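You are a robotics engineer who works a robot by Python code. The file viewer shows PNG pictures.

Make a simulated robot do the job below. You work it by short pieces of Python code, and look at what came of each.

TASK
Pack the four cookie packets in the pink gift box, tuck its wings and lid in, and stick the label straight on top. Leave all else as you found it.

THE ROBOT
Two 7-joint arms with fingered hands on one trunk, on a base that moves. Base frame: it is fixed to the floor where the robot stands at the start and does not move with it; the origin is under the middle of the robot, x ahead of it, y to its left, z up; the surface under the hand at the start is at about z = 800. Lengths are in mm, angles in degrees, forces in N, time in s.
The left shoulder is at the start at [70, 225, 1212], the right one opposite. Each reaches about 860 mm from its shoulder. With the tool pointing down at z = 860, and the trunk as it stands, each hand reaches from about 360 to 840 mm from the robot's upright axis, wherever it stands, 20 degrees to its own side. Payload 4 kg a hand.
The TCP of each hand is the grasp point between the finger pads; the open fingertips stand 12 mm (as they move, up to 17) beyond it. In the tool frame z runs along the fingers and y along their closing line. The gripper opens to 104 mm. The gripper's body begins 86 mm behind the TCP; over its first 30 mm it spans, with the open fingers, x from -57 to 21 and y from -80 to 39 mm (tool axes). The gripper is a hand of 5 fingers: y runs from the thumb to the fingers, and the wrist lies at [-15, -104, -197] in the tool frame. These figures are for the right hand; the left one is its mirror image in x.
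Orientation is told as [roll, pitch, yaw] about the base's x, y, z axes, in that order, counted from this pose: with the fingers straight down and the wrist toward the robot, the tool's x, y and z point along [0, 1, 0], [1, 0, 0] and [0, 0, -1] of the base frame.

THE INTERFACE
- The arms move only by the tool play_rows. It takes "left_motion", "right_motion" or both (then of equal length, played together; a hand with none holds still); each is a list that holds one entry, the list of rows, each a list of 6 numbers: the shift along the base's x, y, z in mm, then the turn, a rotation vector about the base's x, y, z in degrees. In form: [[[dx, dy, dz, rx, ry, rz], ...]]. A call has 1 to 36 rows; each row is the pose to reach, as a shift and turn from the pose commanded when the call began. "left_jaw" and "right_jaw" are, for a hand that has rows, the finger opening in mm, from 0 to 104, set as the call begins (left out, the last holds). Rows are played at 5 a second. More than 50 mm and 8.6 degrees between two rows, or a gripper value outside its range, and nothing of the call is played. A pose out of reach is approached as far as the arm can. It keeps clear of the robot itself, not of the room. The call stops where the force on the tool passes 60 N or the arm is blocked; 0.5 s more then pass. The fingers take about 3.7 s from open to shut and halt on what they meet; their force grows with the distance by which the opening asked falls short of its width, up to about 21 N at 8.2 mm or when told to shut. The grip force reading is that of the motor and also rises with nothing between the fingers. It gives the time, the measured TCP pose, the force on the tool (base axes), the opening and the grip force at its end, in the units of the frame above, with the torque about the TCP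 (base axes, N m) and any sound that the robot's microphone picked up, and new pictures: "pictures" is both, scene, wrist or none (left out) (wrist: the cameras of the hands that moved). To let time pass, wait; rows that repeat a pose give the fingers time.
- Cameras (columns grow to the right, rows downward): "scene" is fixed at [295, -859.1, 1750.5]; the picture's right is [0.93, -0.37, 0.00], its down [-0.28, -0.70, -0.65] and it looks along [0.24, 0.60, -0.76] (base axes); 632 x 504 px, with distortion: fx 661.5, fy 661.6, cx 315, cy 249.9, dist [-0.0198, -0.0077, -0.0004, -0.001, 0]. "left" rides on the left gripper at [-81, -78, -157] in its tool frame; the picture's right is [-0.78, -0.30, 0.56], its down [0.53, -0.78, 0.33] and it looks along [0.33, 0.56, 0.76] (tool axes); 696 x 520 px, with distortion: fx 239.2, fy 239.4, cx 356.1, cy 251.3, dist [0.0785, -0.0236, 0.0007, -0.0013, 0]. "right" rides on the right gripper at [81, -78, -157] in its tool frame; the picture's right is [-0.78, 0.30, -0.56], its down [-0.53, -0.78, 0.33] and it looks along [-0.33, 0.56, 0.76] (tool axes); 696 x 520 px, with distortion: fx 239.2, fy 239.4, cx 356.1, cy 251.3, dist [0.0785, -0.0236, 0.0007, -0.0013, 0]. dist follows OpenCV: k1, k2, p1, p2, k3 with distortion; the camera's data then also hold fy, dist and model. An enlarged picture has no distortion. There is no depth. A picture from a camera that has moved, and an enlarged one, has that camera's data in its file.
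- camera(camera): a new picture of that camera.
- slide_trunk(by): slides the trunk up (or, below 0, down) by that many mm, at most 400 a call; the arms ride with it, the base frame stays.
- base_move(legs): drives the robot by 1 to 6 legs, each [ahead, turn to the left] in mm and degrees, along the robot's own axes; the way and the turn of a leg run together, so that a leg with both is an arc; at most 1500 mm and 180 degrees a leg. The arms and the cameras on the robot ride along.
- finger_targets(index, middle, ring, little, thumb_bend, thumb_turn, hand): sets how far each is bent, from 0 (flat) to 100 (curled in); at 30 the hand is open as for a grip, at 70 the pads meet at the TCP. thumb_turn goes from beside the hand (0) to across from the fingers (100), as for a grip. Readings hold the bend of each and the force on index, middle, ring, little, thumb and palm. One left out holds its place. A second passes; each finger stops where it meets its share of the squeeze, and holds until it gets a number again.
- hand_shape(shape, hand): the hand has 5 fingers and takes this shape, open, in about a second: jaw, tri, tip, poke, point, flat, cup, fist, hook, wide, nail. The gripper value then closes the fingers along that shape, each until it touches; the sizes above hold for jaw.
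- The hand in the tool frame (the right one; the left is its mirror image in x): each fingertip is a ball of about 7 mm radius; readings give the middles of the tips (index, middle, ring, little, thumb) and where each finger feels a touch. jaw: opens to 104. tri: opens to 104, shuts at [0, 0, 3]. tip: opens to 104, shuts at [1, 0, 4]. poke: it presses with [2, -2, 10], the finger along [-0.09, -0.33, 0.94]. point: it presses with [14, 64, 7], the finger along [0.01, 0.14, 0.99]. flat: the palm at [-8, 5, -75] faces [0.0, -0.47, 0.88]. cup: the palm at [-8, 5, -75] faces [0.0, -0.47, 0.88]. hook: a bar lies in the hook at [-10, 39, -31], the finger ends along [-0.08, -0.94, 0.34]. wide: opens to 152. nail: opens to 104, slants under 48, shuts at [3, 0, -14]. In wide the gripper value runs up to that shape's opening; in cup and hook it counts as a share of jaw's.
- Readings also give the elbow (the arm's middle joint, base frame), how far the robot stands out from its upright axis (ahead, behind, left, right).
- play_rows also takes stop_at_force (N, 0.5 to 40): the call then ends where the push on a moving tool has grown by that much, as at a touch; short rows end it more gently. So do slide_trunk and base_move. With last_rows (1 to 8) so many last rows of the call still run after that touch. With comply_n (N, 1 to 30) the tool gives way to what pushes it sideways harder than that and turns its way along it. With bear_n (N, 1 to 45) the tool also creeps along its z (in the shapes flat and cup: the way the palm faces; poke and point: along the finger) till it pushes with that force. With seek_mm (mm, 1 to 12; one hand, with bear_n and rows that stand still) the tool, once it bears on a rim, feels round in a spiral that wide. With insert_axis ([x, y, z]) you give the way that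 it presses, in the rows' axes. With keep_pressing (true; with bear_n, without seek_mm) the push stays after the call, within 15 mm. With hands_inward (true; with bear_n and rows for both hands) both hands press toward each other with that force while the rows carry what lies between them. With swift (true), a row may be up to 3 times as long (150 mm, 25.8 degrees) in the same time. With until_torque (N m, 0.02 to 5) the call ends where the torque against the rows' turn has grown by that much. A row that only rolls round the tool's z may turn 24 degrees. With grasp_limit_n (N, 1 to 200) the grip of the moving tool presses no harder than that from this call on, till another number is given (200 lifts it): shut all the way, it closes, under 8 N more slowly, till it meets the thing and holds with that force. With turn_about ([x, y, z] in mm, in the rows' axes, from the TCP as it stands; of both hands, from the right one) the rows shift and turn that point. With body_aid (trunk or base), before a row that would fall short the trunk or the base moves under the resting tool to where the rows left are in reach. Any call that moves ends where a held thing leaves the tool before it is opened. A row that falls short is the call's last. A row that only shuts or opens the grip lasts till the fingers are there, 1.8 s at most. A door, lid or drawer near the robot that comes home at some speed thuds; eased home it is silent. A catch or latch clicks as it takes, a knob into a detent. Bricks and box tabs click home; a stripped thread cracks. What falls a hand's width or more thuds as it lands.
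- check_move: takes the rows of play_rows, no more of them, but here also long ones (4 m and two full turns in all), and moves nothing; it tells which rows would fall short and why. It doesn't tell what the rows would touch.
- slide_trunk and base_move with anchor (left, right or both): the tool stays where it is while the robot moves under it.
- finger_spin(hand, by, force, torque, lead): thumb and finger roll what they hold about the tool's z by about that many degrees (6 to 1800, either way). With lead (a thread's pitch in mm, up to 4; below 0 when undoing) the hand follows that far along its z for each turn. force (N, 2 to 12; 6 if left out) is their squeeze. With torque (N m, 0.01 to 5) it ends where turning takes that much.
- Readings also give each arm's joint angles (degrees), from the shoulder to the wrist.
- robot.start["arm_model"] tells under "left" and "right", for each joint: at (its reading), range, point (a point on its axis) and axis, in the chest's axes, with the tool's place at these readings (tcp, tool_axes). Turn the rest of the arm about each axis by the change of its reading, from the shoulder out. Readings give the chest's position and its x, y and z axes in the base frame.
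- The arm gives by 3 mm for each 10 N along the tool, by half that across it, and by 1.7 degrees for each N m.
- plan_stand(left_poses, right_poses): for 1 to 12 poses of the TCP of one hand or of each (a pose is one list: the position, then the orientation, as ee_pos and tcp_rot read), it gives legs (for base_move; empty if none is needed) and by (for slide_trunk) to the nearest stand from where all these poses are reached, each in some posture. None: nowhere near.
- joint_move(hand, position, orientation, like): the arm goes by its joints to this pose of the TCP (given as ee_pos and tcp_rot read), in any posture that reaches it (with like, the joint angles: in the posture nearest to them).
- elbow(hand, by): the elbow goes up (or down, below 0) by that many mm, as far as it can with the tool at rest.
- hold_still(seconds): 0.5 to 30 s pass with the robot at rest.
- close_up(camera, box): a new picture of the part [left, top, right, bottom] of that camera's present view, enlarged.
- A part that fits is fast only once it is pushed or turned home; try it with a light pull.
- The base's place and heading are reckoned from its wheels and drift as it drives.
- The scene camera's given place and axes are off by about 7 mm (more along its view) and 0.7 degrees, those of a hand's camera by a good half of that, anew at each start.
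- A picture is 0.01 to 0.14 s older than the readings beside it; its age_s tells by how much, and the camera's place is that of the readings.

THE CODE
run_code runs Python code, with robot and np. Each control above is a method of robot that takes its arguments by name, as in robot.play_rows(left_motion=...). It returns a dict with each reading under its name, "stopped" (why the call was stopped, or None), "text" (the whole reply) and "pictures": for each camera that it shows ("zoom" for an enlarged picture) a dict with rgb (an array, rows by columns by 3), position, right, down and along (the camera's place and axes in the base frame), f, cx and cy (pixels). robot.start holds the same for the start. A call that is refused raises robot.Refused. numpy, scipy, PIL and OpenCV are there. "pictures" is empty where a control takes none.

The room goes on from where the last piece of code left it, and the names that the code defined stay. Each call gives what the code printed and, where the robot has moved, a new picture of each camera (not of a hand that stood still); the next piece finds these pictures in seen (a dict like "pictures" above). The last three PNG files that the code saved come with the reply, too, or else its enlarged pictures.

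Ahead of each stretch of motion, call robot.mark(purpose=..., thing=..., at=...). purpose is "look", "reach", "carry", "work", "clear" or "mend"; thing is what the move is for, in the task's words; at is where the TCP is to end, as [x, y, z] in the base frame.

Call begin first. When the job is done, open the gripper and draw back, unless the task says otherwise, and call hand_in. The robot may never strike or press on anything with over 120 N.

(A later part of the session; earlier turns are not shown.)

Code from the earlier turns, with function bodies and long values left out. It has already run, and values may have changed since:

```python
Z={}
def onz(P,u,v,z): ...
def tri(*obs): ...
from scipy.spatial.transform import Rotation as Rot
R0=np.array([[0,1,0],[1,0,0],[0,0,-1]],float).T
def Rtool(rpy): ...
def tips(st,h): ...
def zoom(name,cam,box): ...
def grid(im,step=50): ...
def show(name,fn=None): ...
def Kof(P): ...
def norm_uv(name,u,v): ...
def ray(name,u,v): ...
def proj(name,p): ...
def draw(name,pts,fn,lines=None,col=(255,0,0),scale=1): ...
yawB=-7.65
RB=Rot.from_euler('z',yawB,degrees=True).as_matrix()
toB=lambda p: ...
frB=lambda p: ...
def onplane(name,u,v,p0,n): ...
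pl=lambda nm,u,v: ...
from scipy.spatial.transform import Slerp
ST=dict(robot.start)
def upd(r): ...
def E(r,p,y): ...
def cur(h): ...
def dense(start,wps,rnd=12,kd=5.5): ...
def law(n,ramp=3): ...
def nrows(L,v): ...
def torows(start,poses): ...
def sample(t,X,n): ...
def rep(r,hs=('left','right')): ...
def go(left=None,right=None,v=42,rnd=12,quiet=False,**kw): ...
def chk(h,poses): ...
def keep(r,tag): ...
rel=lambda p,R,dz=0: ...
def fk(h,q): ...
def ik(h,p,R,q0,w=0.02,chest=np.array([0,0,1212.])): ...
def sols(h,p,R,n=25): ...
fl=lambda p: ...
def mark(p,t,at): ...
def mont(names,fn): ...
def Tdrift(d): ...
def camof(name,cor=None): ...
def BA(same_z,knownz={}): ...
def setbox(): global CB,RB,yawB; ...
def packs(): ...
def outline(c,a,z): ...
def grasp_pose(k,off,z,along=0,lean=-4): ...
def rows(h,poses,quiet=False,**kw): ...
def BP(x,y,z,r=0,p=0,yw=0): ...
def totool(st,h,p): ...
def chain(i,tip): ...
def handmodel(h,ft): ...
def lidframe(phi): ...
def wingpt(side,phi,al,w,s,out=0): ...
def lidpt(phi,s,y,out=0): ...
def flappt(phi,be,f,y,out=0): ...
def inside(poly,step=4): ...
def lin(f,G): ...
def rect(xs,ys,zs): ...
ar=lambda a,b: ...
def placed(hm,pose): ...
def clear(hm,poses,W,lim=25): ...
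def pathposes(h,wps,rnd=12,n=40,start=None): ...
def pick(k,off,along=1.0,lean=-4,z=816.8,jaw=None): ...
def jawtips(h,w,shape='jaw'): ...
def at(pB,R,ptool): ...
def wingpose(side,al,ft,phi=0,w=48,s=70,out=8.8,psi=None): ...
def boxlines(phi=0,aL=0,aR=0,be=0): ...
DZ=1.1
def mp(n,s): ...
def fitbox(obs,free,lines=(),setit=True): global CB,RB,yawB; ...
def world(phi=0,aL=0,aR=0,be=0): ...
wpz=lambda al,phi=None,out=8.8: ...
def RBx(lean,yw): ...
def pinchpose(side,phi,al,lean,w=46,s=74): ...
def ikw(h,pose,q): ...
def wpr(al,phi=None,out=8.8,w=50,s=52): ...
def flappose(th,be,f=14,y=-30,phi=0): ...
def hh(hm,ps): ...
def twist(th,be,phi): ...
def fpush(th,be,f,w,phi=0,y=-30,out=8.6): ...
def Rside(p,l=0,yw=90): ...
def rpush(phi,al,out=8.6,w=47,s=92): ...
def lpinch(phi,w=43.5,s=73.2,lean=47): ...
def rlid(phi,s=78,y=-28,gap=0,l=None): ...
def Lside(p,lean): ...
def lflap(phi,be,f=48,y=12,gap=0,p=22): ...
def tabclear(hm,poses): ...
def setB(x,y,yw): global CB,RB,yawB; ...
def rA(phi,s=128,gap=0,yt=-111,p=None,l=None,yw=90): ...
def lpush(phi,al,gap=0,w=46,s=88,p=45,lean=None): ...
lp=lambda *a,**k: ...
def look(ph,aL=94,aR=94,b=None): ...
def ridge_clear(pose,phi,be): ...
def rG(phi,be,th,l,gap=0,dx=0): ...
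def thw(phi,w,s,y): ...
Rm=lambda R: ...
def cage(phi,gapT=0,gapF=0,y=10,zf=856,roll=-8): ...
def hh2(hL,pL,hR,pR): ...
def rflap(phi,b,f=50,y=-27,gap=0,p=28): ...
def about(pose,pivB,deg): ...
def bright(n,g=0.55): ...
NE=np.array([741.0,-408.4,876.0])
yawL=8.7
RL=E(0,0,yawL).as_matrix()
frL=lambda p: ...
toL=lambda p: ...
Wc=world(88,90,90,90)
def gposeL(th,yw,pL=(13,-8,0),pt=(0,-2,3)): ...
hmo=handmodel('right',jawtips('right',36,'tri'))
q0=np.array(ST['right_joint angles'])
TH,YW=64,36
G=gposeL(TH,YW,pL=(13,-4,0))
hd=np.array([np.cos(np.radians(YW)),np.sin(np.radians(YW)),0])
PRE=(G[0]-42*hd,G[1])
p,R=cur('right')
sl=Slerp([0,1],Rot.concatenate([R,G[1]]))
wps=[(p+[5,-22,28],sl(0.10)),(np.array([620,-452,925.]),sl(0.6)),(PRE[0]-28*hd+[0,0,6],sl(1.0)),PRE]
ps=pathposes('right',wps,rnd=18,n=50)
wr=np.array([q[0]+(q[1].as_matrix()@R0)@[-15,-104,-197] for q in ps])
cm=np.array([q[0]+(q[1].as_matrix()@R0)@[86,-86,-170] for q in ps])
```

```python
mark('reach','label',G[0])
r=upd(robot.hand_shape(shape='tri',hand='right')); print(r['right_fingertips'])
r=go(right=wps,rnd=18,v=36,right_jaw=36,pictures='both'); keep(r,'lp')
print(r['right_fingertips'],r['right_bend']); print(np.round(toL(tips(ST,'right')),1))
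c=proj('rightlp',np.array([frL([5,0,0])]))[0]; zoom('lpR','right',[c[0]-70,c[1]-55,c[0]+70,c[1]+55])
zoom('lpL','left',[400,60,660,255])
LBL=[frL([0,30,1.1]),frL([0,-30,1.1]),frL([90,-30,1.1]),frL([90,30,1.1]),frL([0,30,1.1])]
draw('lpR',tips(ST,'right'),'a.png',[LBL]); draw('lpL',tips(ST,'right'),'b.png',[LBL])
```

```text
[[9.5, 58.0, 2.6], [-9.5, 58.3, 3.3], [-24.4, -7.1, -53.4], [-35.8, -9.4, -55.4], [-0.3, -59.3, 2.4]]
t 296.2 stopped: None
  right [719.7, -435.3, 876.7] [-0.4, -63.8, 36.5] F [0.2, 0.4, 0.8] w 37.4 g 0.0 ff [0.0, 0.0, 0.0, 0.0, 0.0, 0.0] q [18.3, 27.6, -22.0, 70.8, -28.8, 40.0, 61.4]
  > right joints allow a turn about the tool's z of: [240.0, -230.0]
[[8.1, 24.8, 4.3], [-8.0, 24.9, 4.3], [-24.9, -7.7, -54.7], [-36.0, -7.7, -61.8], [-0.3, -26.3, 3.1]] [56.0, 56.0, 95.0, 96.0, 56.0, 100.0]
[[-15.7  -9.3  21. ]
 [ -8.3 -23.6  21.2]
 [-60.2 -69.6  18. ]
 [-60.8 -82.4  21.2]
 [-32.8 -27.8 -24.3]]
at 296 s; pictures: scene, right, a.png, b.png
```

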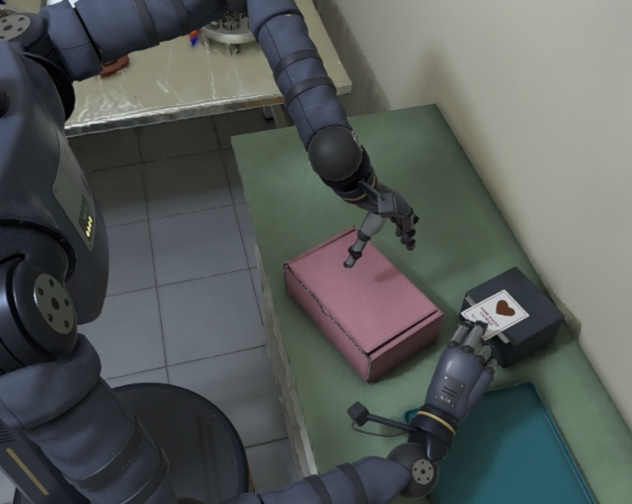

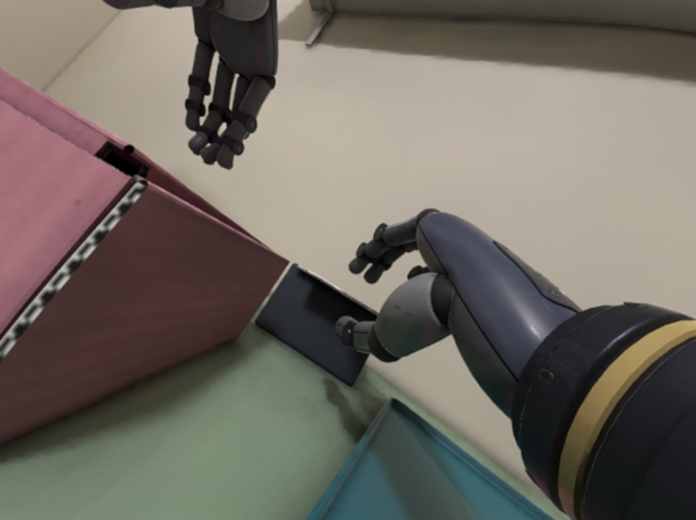

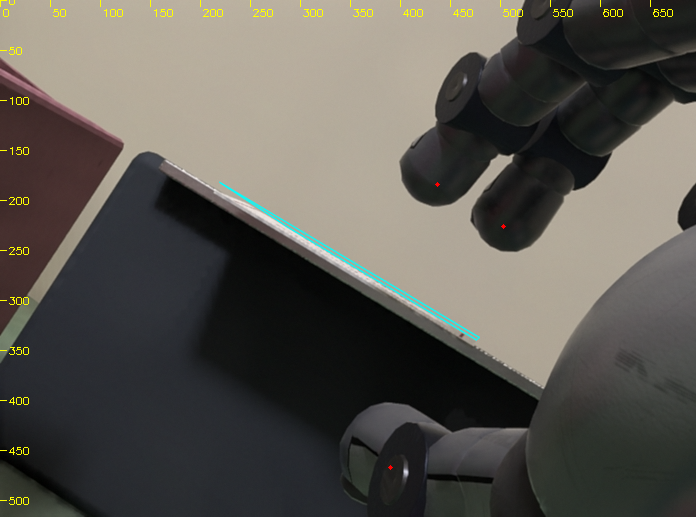

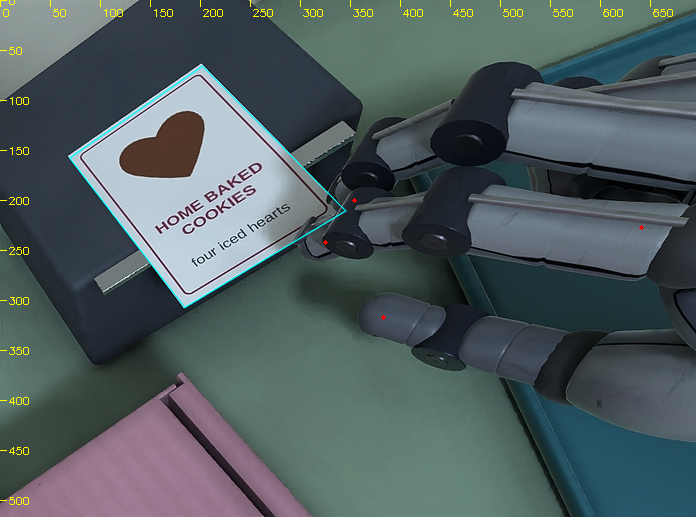

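```python
G2=(np.array([G[0][0],G[0][1],877.8]),G[1])
mark('reach','label',G2[0])
r=go(right=[G2],v=14,right_jaw=16)
print(np.round(toL(tips(ST,'right')),1))
if np.linalg.norm(cur('right')[0]-G2[0])<3.5 and not r['stopped']:
    r=upd(robot.play_rows(right_motion=[[[0]*6]*2],right_jaw=0,grasp_limit_n=8,pictures='both')); rep(r,['right'])
    keep(r,'lg')
    print(r['right_fingertips'],r['right_bend']); print(np.round(toL(tips(ST,'right')),1))
    c=proj('rightlg',np.array([frL([15,0,0])]))[0]; zoom('lgR','right',[c[0]-70,c[1]-55,c[0]+70,c[1]+55])
    zoom('lgL','left',[380,30,600,200])
    draw('lgR',tips(ST,'right'),'a.png',[LBL]); draw('lgL',tips(ST,'right'),'b.png',[LBL])
```

```text
t 297.9 stopped: None
  right [750.5, -410.5, 880.0] [0.2, -64.4, 36.0] F [-1.0, -0.1, 1.9] w 17.0 g 0.0 ff [0.0, 0.0, 0.0, 0.1, 0.4, 0.0] q [23.7, 23.0, -24.1, 64.6, -29.7, 39.7, 60.3]
  > right_touch: [-, -, -, -, [0.6, -9.5, -5.1]]
  > right joints allow a turn about the tool's z of: [290.0, -230.0]
[[ 12.5   8.8  15.6]
 [ 21.4  -7.   15.4]
 [-27.8 -51.   22.5]
 [-27.5 -63.4  24.1]
 [  4.9  -4.3  -9.8]]
t 299.6 stopped: None
  right [751.4, -411.5, 881.9] [0.1, -64.4, 36.0] F [1.2, 0.1, 2.1] w 2.0 g 7.5 ff [2.6, 4.7, 0.0, 0.1, 3.6, 0.1] q [23.8, 23.0, -24.1, 64.6, -29.7, 39.8, 60.2]
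  > left_mean force: [-0.08, -0.01, 0.01]
  > right_mean force: [0.11, 0.06, 0.92]
  > right_touch: [[7.8, -1.1, 3.9], [-5.4, 0.5, 8.4], -, -, [0.4, -4.9, -2.2]]
  > right joints allow a turn about the tool's z of: [290.0, -230.0]
[[7.9, 4.5, 2.6], [-8.8, 3.4, 4.7], [-25.5, -7.7, -61.5], [-36.1, -6.5, -67.9], [0.1, -10.7, 2.2]] [71.0, 71.0, 99.0, 100.0, 67.0, 100.0]
[[ 10.    4.3   8.8]
 [ 18.9  -9.8   6.9]
 [-30.6 -54.3  25.5]
 [-30.4 -66.2  29.3]
 [  7.4  -5.8  -4.7]]
at 300 s; pictures: scene, right, a.png, b.png
```

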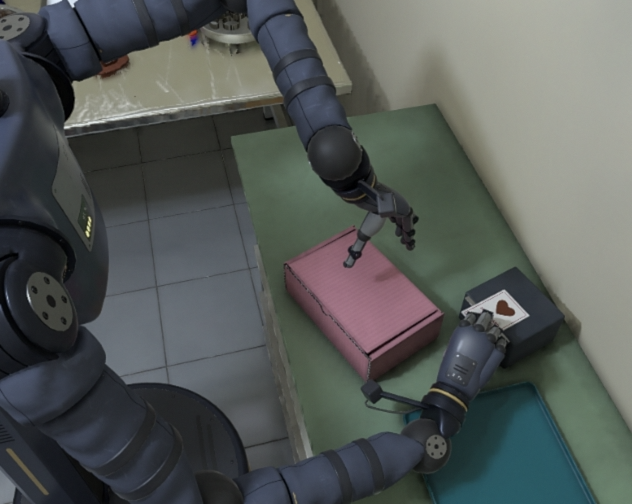

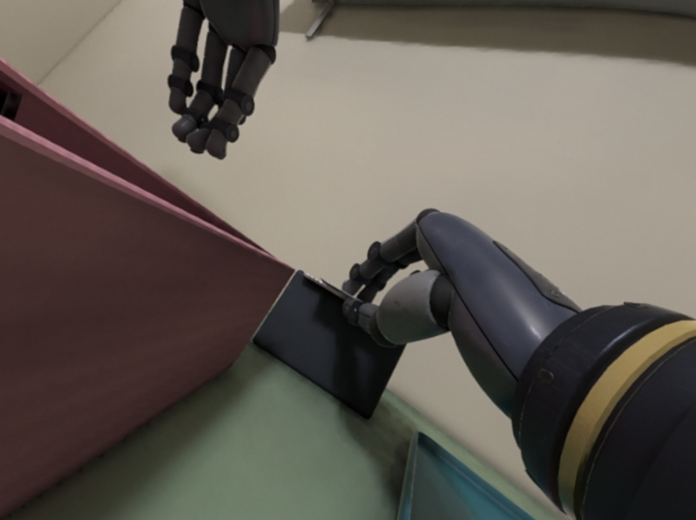

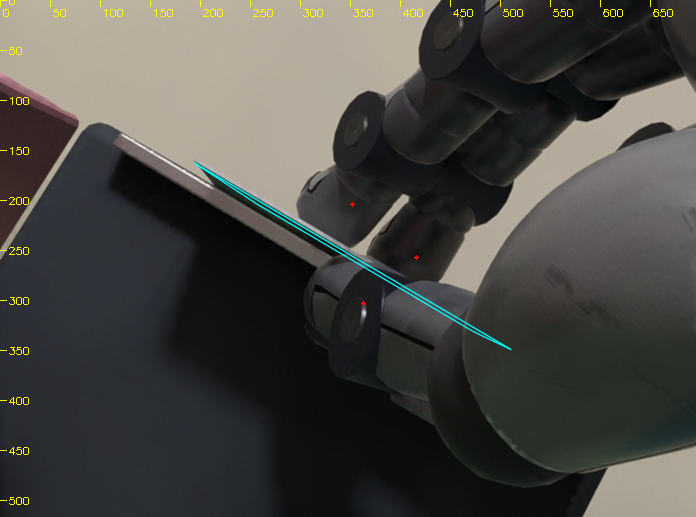

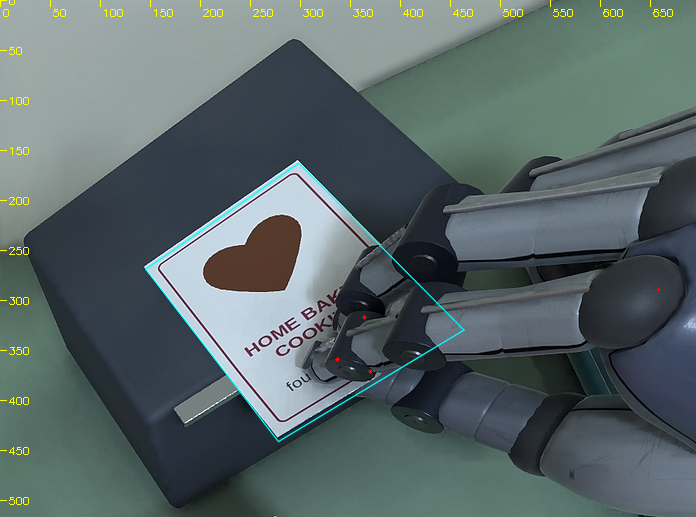

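```python
p,R=cur('right')
tgt=p+RL@[-10,0,32]
mark('carry','label',tgt)
r=go(right=[(tgt,R)],v=5,stop_at_force=5,pictures='both'); keep(r,'lu')
print(r['right_fingertips'],r['right_bend']); print(np.round(toL(tips(ST,'right')),1))
c=proj('rightlu',np.array([frL([20,0,15])]))[0]; zoom('luR','right',[c[0]-70,c[1]-55,c[0]+70,c[1]+55])
zoom('luL','left',[380,10,620,195]); zoom('luS','scene',[445,255,570,365])
draw('luR',tips(ST,'right'),'a.png',[LBL]); draw('luL',tips(ST,'right'),'b.png',[LBL]); draw('luS',None,'c.png',[LBL])
```

```text
t 301.0 stopped: stopped in row 5 (right hand): the force on the tool changed by as much as was asked; the commanded pose now lies on the row's line, as far along as the tool got
  right [748.5, -412.4, 887.2] [0.2, -64.3, 36.0] F [1.6, 1.2, 0.0] w 1.9 g 7.5 ff [3.1, 3.2, 0.0, 0.0, 5.6, 0.0] q [23.4, 23.9, -24.4, 66.6, -29.6, 38.6, 61.2]
  > right_touch: [[7.6, -2.8, 3.8], [-8.4, -3.4, 4.2], -, -, [-0.3, -3.6, 0.9]]
  > right joints allow a turn about the tool's z of: [300.0, -230.0]
  > stopped in row 5 (right hand): the force on the tool changed by as much as was asked; the commanded pose now lies on the row's line, as far along as the tool got
[[8.2, 3.0, 3.3], [-9.2, 0.5, 2.9], [-24.3, -4.0, -65.8], [-36.7, -4.9, -70.7], [0.1, -10.7, 2.2]] [71.0, 72.0, 100.0, 100.0, 67.0, 100.0]
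[[  6.8   4.2  12.5]
 [ 13.6 -11.9  10.4]
 [-36.1 -54.8  36.1]
 [-34.6 -68.1  37.4]
 [  4.4  -6.2   0.6]]
at 301 s; pictures: scene, right, a.png, b.png, c.png
```

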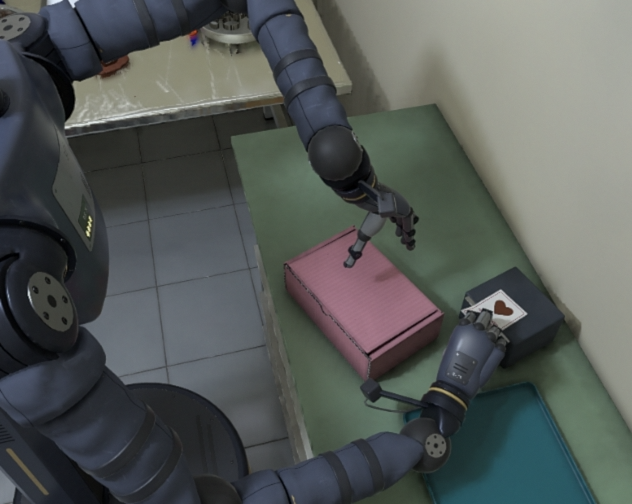

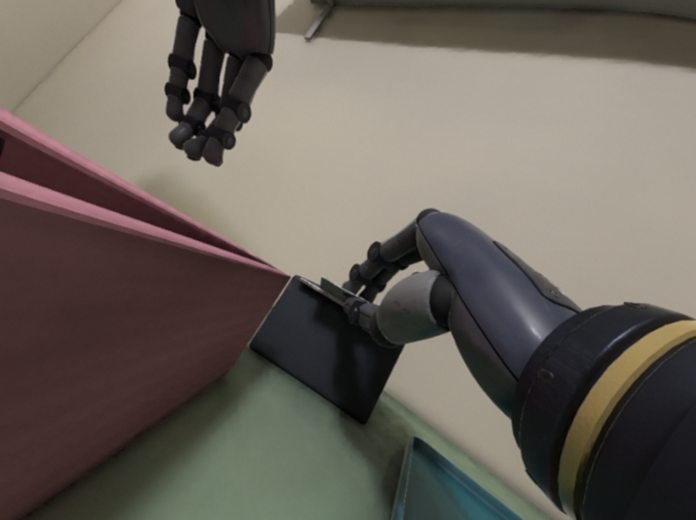

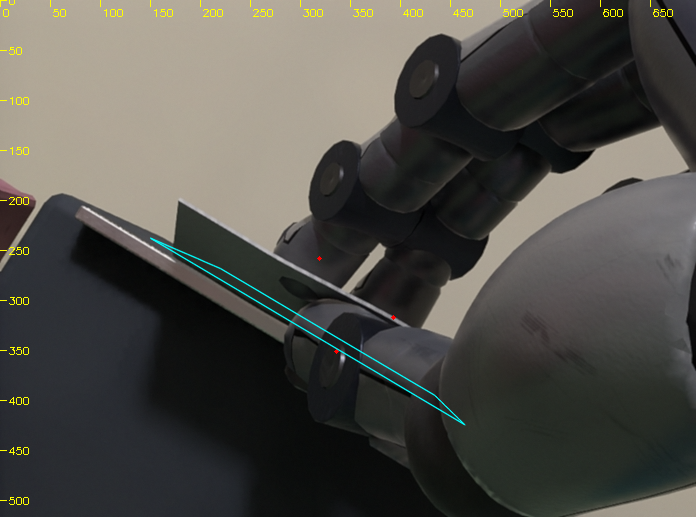

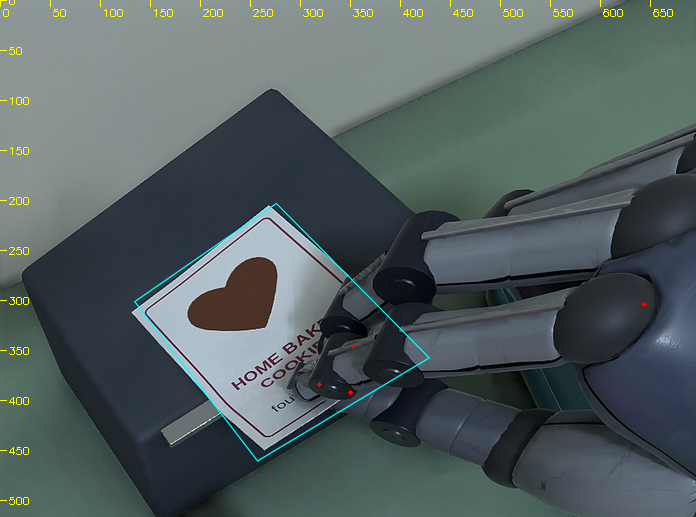

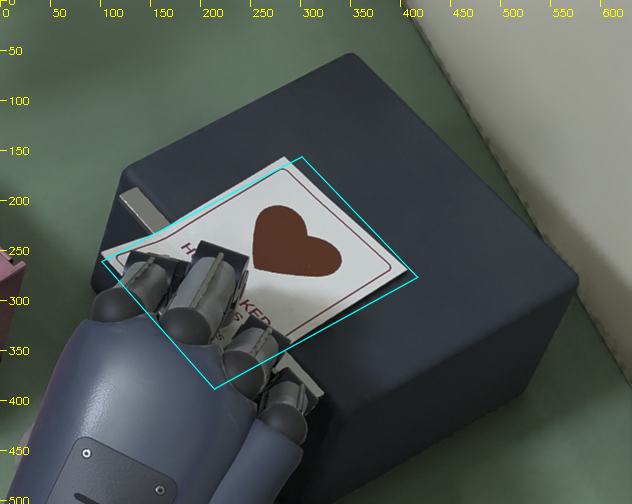

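```python
a=onz('lL',367,38,875); b=onz('luL',273,89,875); print(a,b)
if np.linalg.norm(a-b)<2.5:
    p,R=cur('right')
    tgt=p+RL@[-10,0,45]
    mark('carry','label',tgt)
    r=go(right=[(tgt,R)],v=10,stop_at_force=6,pictures='both'); keep(r,'lv')
    print(r['right_fingertips'],r['right_bend']); print(np.round(toL(tips(ST,'right')),1))
    c=proj('rightlv',np.array([frL([20,0,40])]))[0]; zoom('lvR','right',[c[0]-70,c[1]-55,c[0]+70,c[1]+55])
    zoom('lvL','left',[390,0,650,195]); zoom('lvS','scene',[440,235,575,355])
    show('lvR','a.png'); show('lvL','b.png'); show('lvS','c.png')
```

```text
[ 889.2 -445.3  875. ] [ 889.1 -445.2  875. ]
t 303.6 stopped: None
  right [740.6, -412.1, 930.0] [0.2, -64.3, 36.0] F [0.1, -0.3, 0.9] w 1.7 g 7.0 ff [2.5, 2.9, 0.0, 0.0, 6.0, 0.0] q [22.5, 29.3, -26.1, 77.4, -29.5, 31.4, 67.1]
  > right_touch: [[7.8, -3.2, 2.7], [-8.0, -3.7, 3.7], -, -, [-1.3, -3.3, 1.4]]
  > right joints allow a turn about the tool's z of: [230.0, -240.0]
[[8.2, 3.0, 3.3], [-9.2, 0.5, 2.9], [-24.3, -4.0, -65.8], [-36.7, -4.9, -70.7], [-0.4, -9.0, 1.8]] [71.0, 72.0, 100.0, 100.0, 67.0, 100.0]
[[ -0.9   5.6  55.3]
 [  5.8 -10.5  53.2]
 [-43.9 -53.3  78.9]
 [-42.4 -66.6  80.2]
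 [ -2.8  -5.   45.1]]
at 304 s; pictures: scene, right, a.png, b.png, c.png
```

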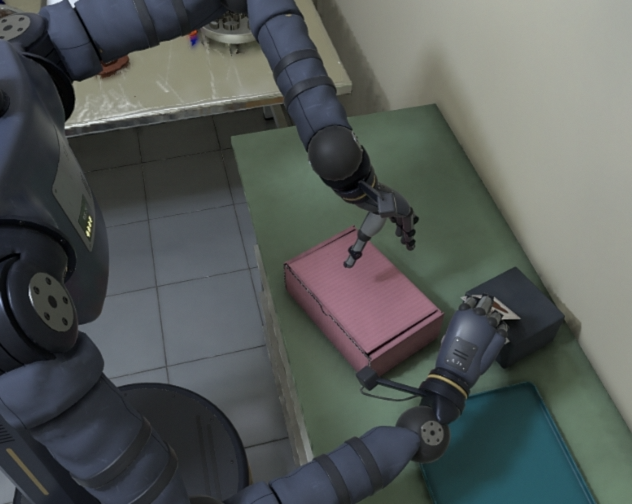

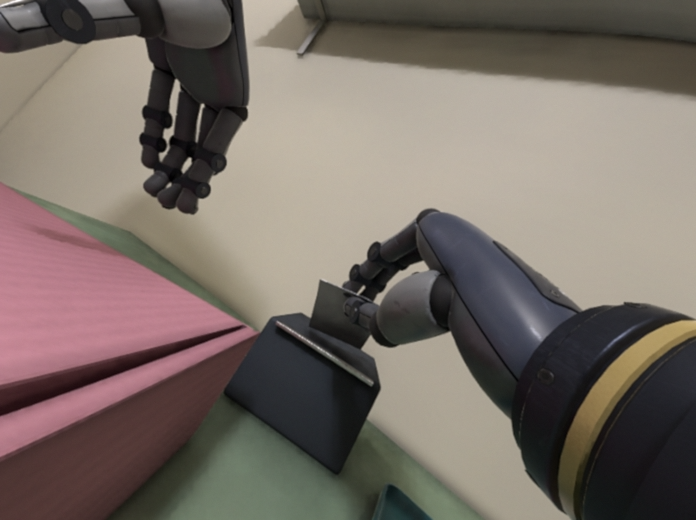

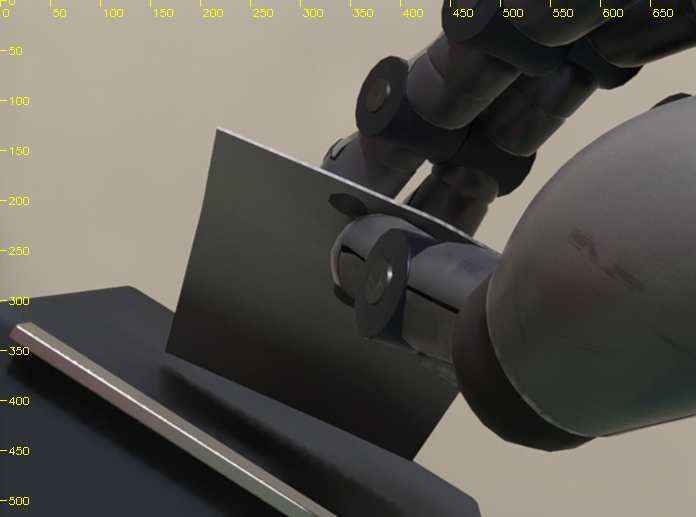

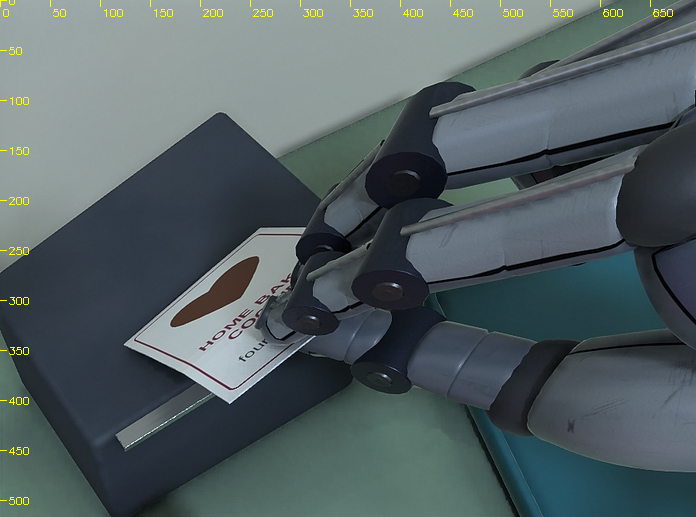

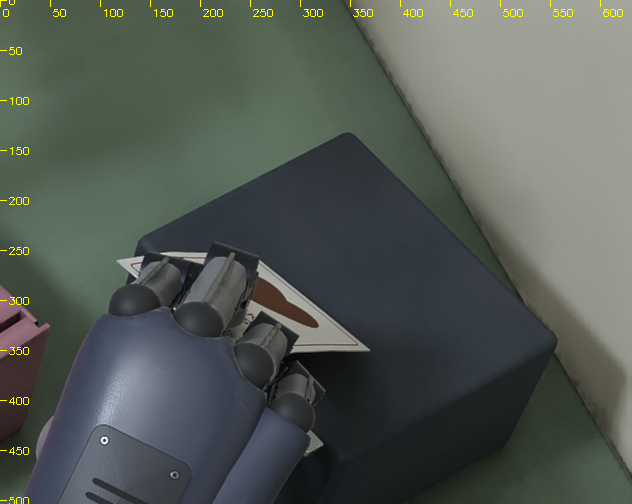

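```python
NLp=tri(('lvR',217,128),('lvL',230,404),('lvS',117,262)); FLp=tri(('lvR',165,351),('lvL',124,344)); FRp=tri(('lvR',412,460),('lvL',260,227),('lvS',371,351))
print(NLp,FLp,FRp)
NLp,FLp,FRp=NLp[0],FLp[0],FRp[0]
e=FLp-FRp; s=FLp-NLp
print('far edge',np.linalg.norm(e),'yaw',np.degrees(np.arctan2(-e[0],e[1])),'roll',np.degrees(np.arcsin(e[2]/np.linalg.norm(e))))
print('side',np.linalg.norm(s),'yaw',np.degrees(np.arctan2(s[1],s[0])),'slope',np.degrees(np.arcsin(s[2]/np.linalg.norm(s))), 'dot',e@s/60/90)
print(tips(ST,'right'))
```

```text
(array([ 725.1, -382. ,  925.5]), array([0.4, 0.7, 0.7])) (array([ 802.2, -371.1,  877.4]), array([0.4, 0.4])) (array([ 813.6, -429.1,  885.6]), array([0.8, 1.3, 0.9]))
far edge 59.668954145500045 yaw 11.098726910288569 roll -7.925771381839112
side 91.55978330983045 yaw 8.046783155568654 slope -31.718536273906746 dot 0.027962537067388417
[[ 739.2 -403.   931.3]
 [ 748.3 -417.9  929.2]
 [ 705.7 -467.8  954.9]
 [ 709.2 -480.6  956.2]
 [ 739.  -413.8  921.1]]
at 304 s; pictures: none, as the robot has not moved
```

```python
def labframe(NLp,FLp,FRp):
    e=FLp-FRp; s=FLp-NLp
    Rl=Rot.align_vectors([s/np.linalg.norm(s),e/np.linalg.norm(e)],[[1,0,0],[0,1,0]],weights=[1.5,1])[0]
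    return (FLp+FRp)/2-[0,0,DZ],Rl
FE,Rl=labframe(NLp,FLp,FRp); print(Rl.as_euler('xyz',degrees=True))
pR,RR=cur('right'); LH=(RR.inv().apply(FE-pR),RR.inv()*Rl)
def handfor(feB,slope,LH):
    R=E(0,slope,yawB)*LH[1].inv(); return frB(feB)-R.apply(LH[0]),R
ftR=np.array(ST['right_fingertips']); hmR=handmodel('right',ftR); ftL=np.array(ST['left_fingertips']); hmL=handmodel('left',ftL)
print(ftL)
for slp in (24,27,30,33):
    H=handfor([45,0,892],slp,LH); print(slp,np.round(toB(H[0]),1),np.round(H[1].as_euler('xyz',degrees=True),1),clear(hmR,[H],Wc,lim=60))
    H2=(H[0]+RB@[-9,0,0]+[0,0,899-H[0][2]],H[1]); print('   low',clear(hmR,[H2],Wc,lim=50),np.round(ikw('right',H2,np.array(ST['right_joint angles']))[0]))
H=handfor([45,0,895],28,LH)
RLh=E(-6,4,10)
LHov=at([52,6,935],RLh,ftL[4]); LPin=at([36,0,883],RLh,ftL[4])
print('left',LHov[0],np.round(ikw('left',LHov,np.array(ST['left_joint angles']))[0]),np.round(ikw('left',LPin,np.array(ST['left_joint angles']))[0]),clear(hmL,[LPin],Wc,lim=40))
wR=[(pR+[-18,14,22],Slerp([0,1],Rot.concatenate([RR,H[1]]))(0.2)),(H[0]+[35,-30,10],H[1]),H]
pL,RLc=cur('left')
wL=[(LHov[0]+[-10,5,8],RLh),LHov]
a=pathposes('right',wR,n=30); b=pathposes('left',wL,n=30)
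print([hh2(hmL,y,hmR,x) for x,y in zip(a,b)][::3],hh2(hmL,LHov,hmR,H),hh2(hmL,LPin,hmR,H2))
print(np.round([toB(x[0]+x[1].apply(LH[0])) for x in a][::3]))
```

```text
[-8.7 31.6  7.3]
[[ -6.4  57.4   3.2]
 [ 10.7  58.4   3.8]
 [ 28.2  59.   -0.3]
 [ 43.2  56.1 -18. ]
 [  0.5 -58.9   1.5]]
24 [-29.5  -4.3 931.6] [ 13.1 -74.2  26.7] {'walls': (23.2, 'thumb0', 0), 'lid': (18.6, 'thumb0', 0), 'wingR': (59.3, 'palm', 0), 'flap': (18.5, 'thumb0', 0), 'table': (49.3, 'wrist', 0)}
   low {'walls': (-7.2, 'thumb1', 0), 'lid': (-10.0, 'thumb1', 0), 'wingR': (43.7, 'little1', 0), 'flap': (-9.7, 'thumb1', 0), 'table': (16.8, 'wrist', 0)} [ -8.  17. -20.  98. -28.  36.  49.]
27 [-27.3  -4.3 935.4] [ 15.1 -71.3  24.7] {'walls': (29.5, 'thumb0', 0), 'lid': (24.7, 'thumb0', 0), 'flap': (24.6, 'thumb0', 0)}
   low {'walls': (-5.5, 'thumb1', 0), 'lid': (-9.8, 'thumb1', 0), 'wingR': (44.3, 'little2', 0), 'flap': (-10.2, 'thumb1', 0), 'table': (26.9, 'wrist', 0)} [ -8.  19. -21. 100. -29.  32.  52.]
30 [-24.9  -4.3 939.1] [ 16.6 -68.3  23.3] {'walls': (35.8, 'thumb0', 0), 'lid': (30.8, 'thumb0', 0), 'flap': (30.8, 'thumb0', 0)}
   low {'walls': (-3.9, 'thumb1', 0), 'lid': (-8.4, 'thumb1', 0), 'wingR': (45.0, 'little2', 0), 'flap': (-8.8, 'thumb1', 0), 'table': (37.1, 'wrist', 0)} [ -7.  21. -22. 102. -30.  27.  55.]
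33 [-22.4  -4.3 942.7] [ 17.7 -65.3  22.3] {'walls': (41.9, 'thumb0', 0), 'lid': (36.9, 'thumb0', 0), 'flap': (36.9, 'thumb0', 0)}
   low {'walls': (-1.8, 'thumb1', 0), 'lid': (-6.6, 'thumb1', 0), 'wingR': (45.9, 'little2', 0), 'flap': (-6.5, 'thumb1', 0), 'table': (47.4, 'wrist', 0)} [ -6.  23. -24. 104. -31.  22.  58.]
left [ 718.1 -245.6  932.4] [  98.   15. -115.   88.   62.  -66.  105.] [  92.   12. -118.   87.   57.  -64.  110.] {'walls': (29.0, 'thumb2', 0), 'lid': (-1.1, 'thumb2', 0)}
[(131, 'index2', 'index2'), (122, 'index1', 'index2'), (112, 'index1', 'index2'), (105, 'index1', 'index2'), (91, 'thumb1', 'index1'), (69, 'thumb2', 'index2'), (52, 'thumb2', 'index2'), (43, 'thumb2', 'index2'), (47, 'thumb2', 'index2'), (57, 'thumb2', 'middle2')] (59, 'thumb2', 'middle2') (47, 'thumb1', 'middle2')
[[ 159. -169.  882.]
 [ 151. -157.  895.]
 [ 139. -140.  903.]
 [ 126. -120.  904.]
 [ 113. -100.  904.]
 [ 100.  -80.  904.]
 [  86.  -60.  905.]
 [  73.  -40.  904.]
 [  60.  -21.  901.]
 [  48.   -4.  896.]]
at 304 s; pictures: none, as the robot has not moved
```

```python
H=handfor([45,0,902],30,LH)
LHov=at([58,8,935],RLh,ftL[4])
wR=[(pR+[-14,12,32],Slerp([0,1],Rot.concatenate([RR,H[1]]))(0.25)),(H[0]+[35,-30,12],H[1]),H]
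wL=[LHov]
mark('carry','label',H[0])
r=go(right=wR,left=wL,v=20,rnd=14,pictures='both'); keep(r,'lh')
print(r['right_fingertips'])
c0=np.array([frB([5,0,915])])
c=proj('rightlh',c0)[0]; zoom('lhR','right',[c[0]-70,c[1]-55,c[0]+70,c[1]+55])
c=proj('leftlh',c0)[0]; zoom('lhL','left',[c[0]-110,c[1]-82,c[0]+110,c[1]+82])
c=proj('scenelh',c0)[0]; zoom('lhS','scene',[c[0]-65,c[1]-52,c[0]+65,c[1]+52])
show('lhR','a.png'); show('lhL','b.png'); show('lhS','c.png')
```

```text
t 306.8 stopped: None
  left [723.4, -242.2, 932.5] [-6.0, 3.9, 10.0] F [0.9, -0.3, -0.8] w 97.7 g 0.1 ff [0.0, 0.0, 0.0, 0.0, 0.0, 0.1] q [97.7, 15.3, -114.5, 88.1, 62.3, -65.8, 104.4]
  right [586.1, -285.2, 949.4] [15.7, -68.1, 23.7] F [-0.7, 1.1, 0.4] w 1.6 g 8.1 ff [2.7, 2.6, 0.0, 0.1, 5.5, 0.0] q [-4.0, 26.0, -25.5, 111.6, -29.9, 16.4, 60.0]
  > right_touch: [[8.5, -3.0, 3.6], [-7.7, -4.6, 2.5], -, -, [-0.3, -3.9, 2.3]]
  > left joints allow a turn about the tool's z of: [50.0, -90.0]
  > right joints allow a turn about the tool's z of: [80.0, -230.0]
[[8.0, 2.0, 3.6], [-9.2, 0.5, 2.9], [-24.3, -4.0, -65.8], [-36.7, -4.9, -70.7], [0.5, -10.0, 1.9]]
Traceback (most recent call last):
  File "code128", line 10, in <module>
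    c=proj('leftlh',c0)[0]; zoom('lhL','left',[c[0]-110,c[1]-82,c[0]+110,c[1]+82])
                            ~~~~^^^^^^^^^^^^^^^^^^^^^^^^^^^^^^^^^^^^^^^^^^^^^^^^^^
  File "code5", line 4, in zoom
    r=robot.close_up(camera=cam,box=[int(b) for b in box]); Z[name]=r['pictures']['zoom']; CAM[name]=cam; return Z[name]
Refused: 535 is not a number from 0 to 520
at 307 s; pictures: scene, right, left, 374_zoom.png
```

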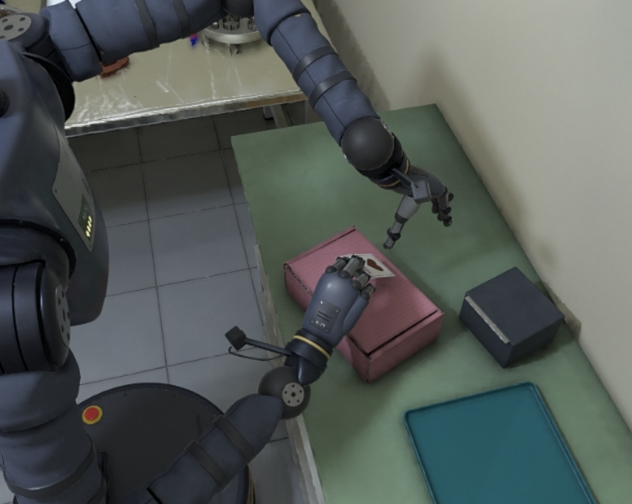

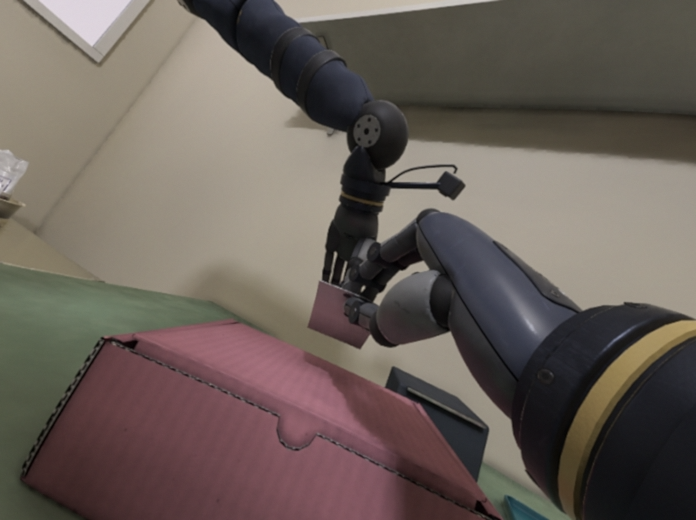

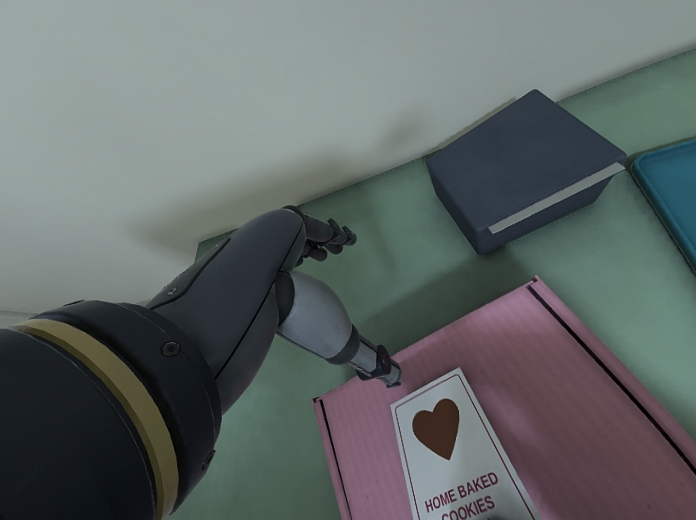

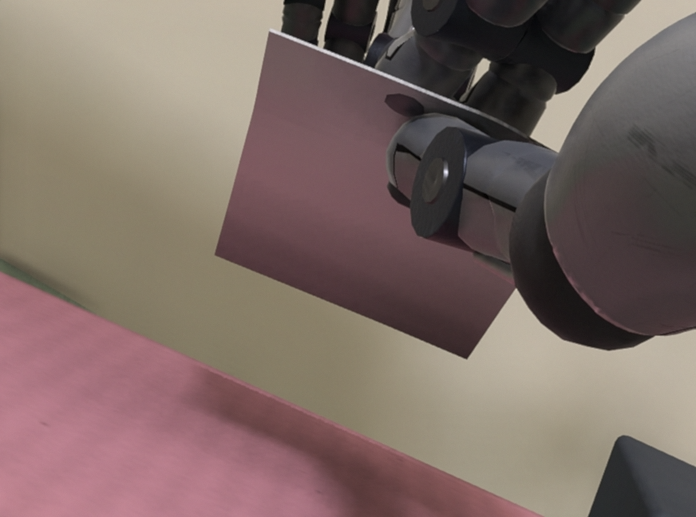

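```python
zoom('lhL','left',[280,265,620,519])
c=proj('scenelh',c0)[0]; zoom('lhS','scene',[c[0]-65,c[1]-52,c[0]+65,c[1]+52])
show('lhR','a.png'); show('lhL','b.png'); show('lhS','c.png')
```

```text
at 307 s; pictures: a.png, b.png, c.png
```

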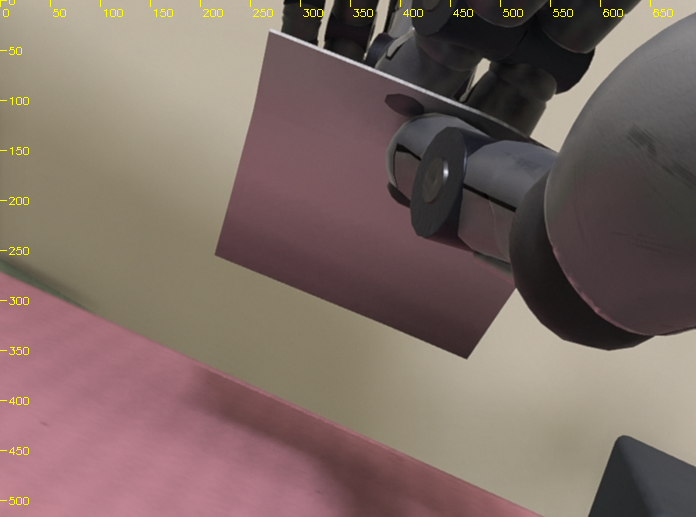

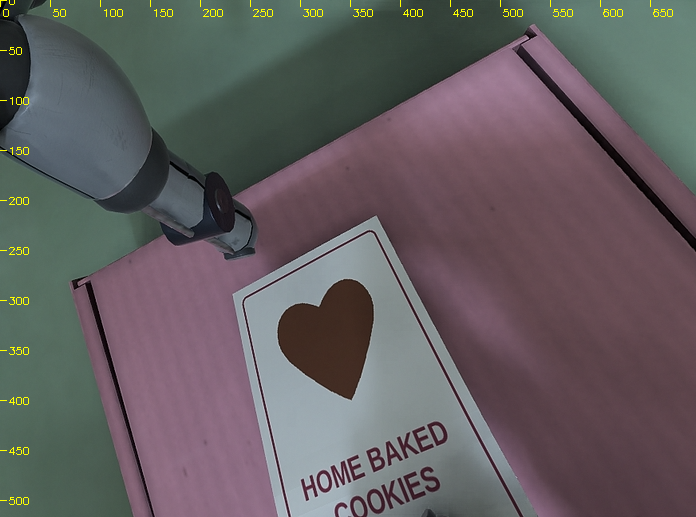

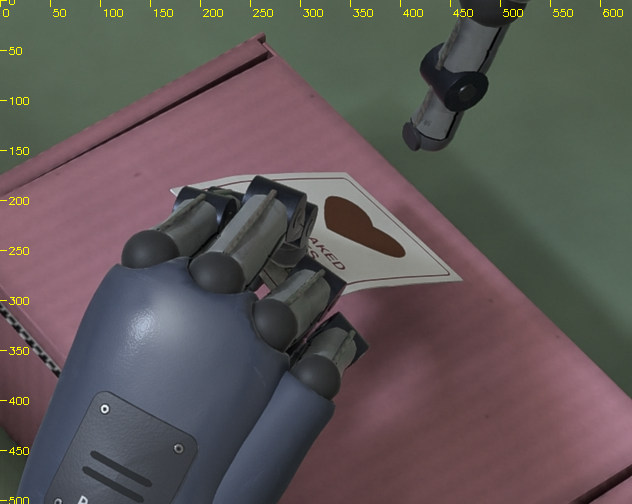

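```python
A_=tri(('lhR',270,30),('lhS',169,189)); B_=tri(('lhR',215,255),('lhL',232,294),('lhS',345,172)); C_=tri(('lhR',467,358),('lhL',376,216),('lhS',463,280))
for x in (A_,B_,C_): print(np.round(toB(x[0]),1),x[1])
FE,Rl=labframe(A_[0],B_[0],C_[0]); print(np.round(toB(FE),1),(E(0,0,-yawB)*Rl).as_euler('xyz',degrees=True))
e=toB(B_[0])-toB(C_[0]); print('far edge yaw',np.degrees(np.arctan2(-e[0],e[1])),'roll',np.degrees(e[2]/60))
zf=(B_[0][2]+C_[0][2])/2
print('left cam: box',np.round(toB(onz('lhL',71,282,875.1)),1),np.round(toB(onz('lhL',534,24,875.1)),1),'label',np.round(toB(onz('lhL',232,294,zf)),1),np.round(toB(onz('lhL',376,216,zf)),1))
print('scene: box',np.round(toB(onz('lhS',262,33,875.1)),1),'label',np.round(toB(onz('lhS',345,172,zf)),1),np.round(toB(onz('lhS',463,280,zf)),1))
print(np.round(toB(tips(ST,'right')),1),np.round(toB(cur('right')[0]),1),np.round(toB(H[0]),1))
```

```text
[-35.2  27.8 948. ] [0.6 0.6]
[ 40.8  29.2 902.4] [1.3 1.3 0.8]
[ 42.1 -30.7 903.6] [0.9 0.9 1.1]
[ 41.5  -0.8 901.9] [-1.3 31.   0.9]
far edge yaw 1.2860000270345395 roll -1.2103983287232407
left cam: box [ 74.2 116.4 875.1] [  73.9 -117.3  875.1] label [ 40.1  30.2 903. ] [ 41.4 -30.1 903. ]
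scene: box [ 74.6 115.4 875.1] label [ 41.3  29.  903. ] [ 43.8 -30.  903. ]
[[-26.5   4.1 950.8]
 [-20.6 -11.9 947.9]
 [-73.6 -54.4 966.9]
 [-72.9 -67.8 966.5]
 [-29.3  -4.2 939.5]] [-27.   -4.8 949.4] [-24.9  -4.3 949.1]
at 307 s; pictures: none, as the robot has not moved
```

```python
pR,RR=cur('right'); Rl=E(0,0,0.3)*Rl; LH=(RR.inv().apply(FE-pR),RR.inv()*Rl)
H0=handfor([44.5,0,889],30,LH); H1=handfor([44.5,0,876.5],29,LH); H2=(H1[0]+RB@[-3,0,0]+[0,0,916-H1[0][2]],H1[1])
print(np.round(toB(H1[0]),1),np.round(toB(H2[0]),1),clear(hmR,[H2],Wc,lim=30))
LA=at([36,0,905],RLh,ftL[4])
print(hh2(hmL,LA,hmR,H2))
mark('carry','label',H2[0])
r=go(right=[H0,H1,H2],left=[LA],v=6,rnd=4,pictures='both'); keep(r,'ld')
c0=np.array([frB([5,0,890])])
c=proj('rightld',c0)[0]; zoom('ldR','right',[c[0]-70,c[1]-55,c[0]+70,c[1]+55])
zoom('ldL','left',[280,235,660,519])
c=proj('sceneld',c0)[0]; zoom('ldS','scene',[c[0]-65,c[1]-52,c[0]+65,c[1]+52])
TG=[frB([x,y,877+(45-x)*.02]) for x,y in [(45,30),(45,-30),(-45,-30),(-45,30),(45,30)]]
draw('ldR',None,'a.png',[TG]); draw('ldL',None,'b.png',[TG]); draw('ldS',None,'c.png',[TG])
```

```text
[-25.7  -2.8 921.5] [-28.7  -2.8 916. ] {'walls': (10.9, 'thumb0', 0), 'lid': (6.4, 'thumb1', 0), 'flap': (6.3, 'thumb1', 0)}
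(44, 'thumb2', 'middle2')
t 309.0 stopped: None
  left [703.9, -254.9, 901.8] [-5.9, 3.9, 10.1] F [0.4, -0.1, 0.2] w 97.7 g 0.1 ff [0.0, 0.0, 0.1, 0.0, 0.0, 0.1] q [94.5, 13.1, -115.3, 88.8, 58.5, -66.4, 109.2]
  right [585.5, -283.6, 916.2] [18.4, -70.1, 19.6] F [0.7, -0.2, 0.0] w 1.6 g 8.1 ff [2.7, 2.6, 0.1, 0.0, 5.6, 0.1] q [-8.1, 18.0, -20.9, 105.0, -32.1, 25.5, 55.3]
  > right_touch: [[8.1, -2.6, 3.1], [-9.1, -3.3, 3.1], -, -, [0.1, -4.3, 1.4]]
  > left joints allow a turn about the tool's z of: [60.0, -90.0]
  > right joints allow a turn about the tool's z of: [70.0, -220.0]
at 309 s; pictures: scene, right, left, a.png, b.png, c.png
```

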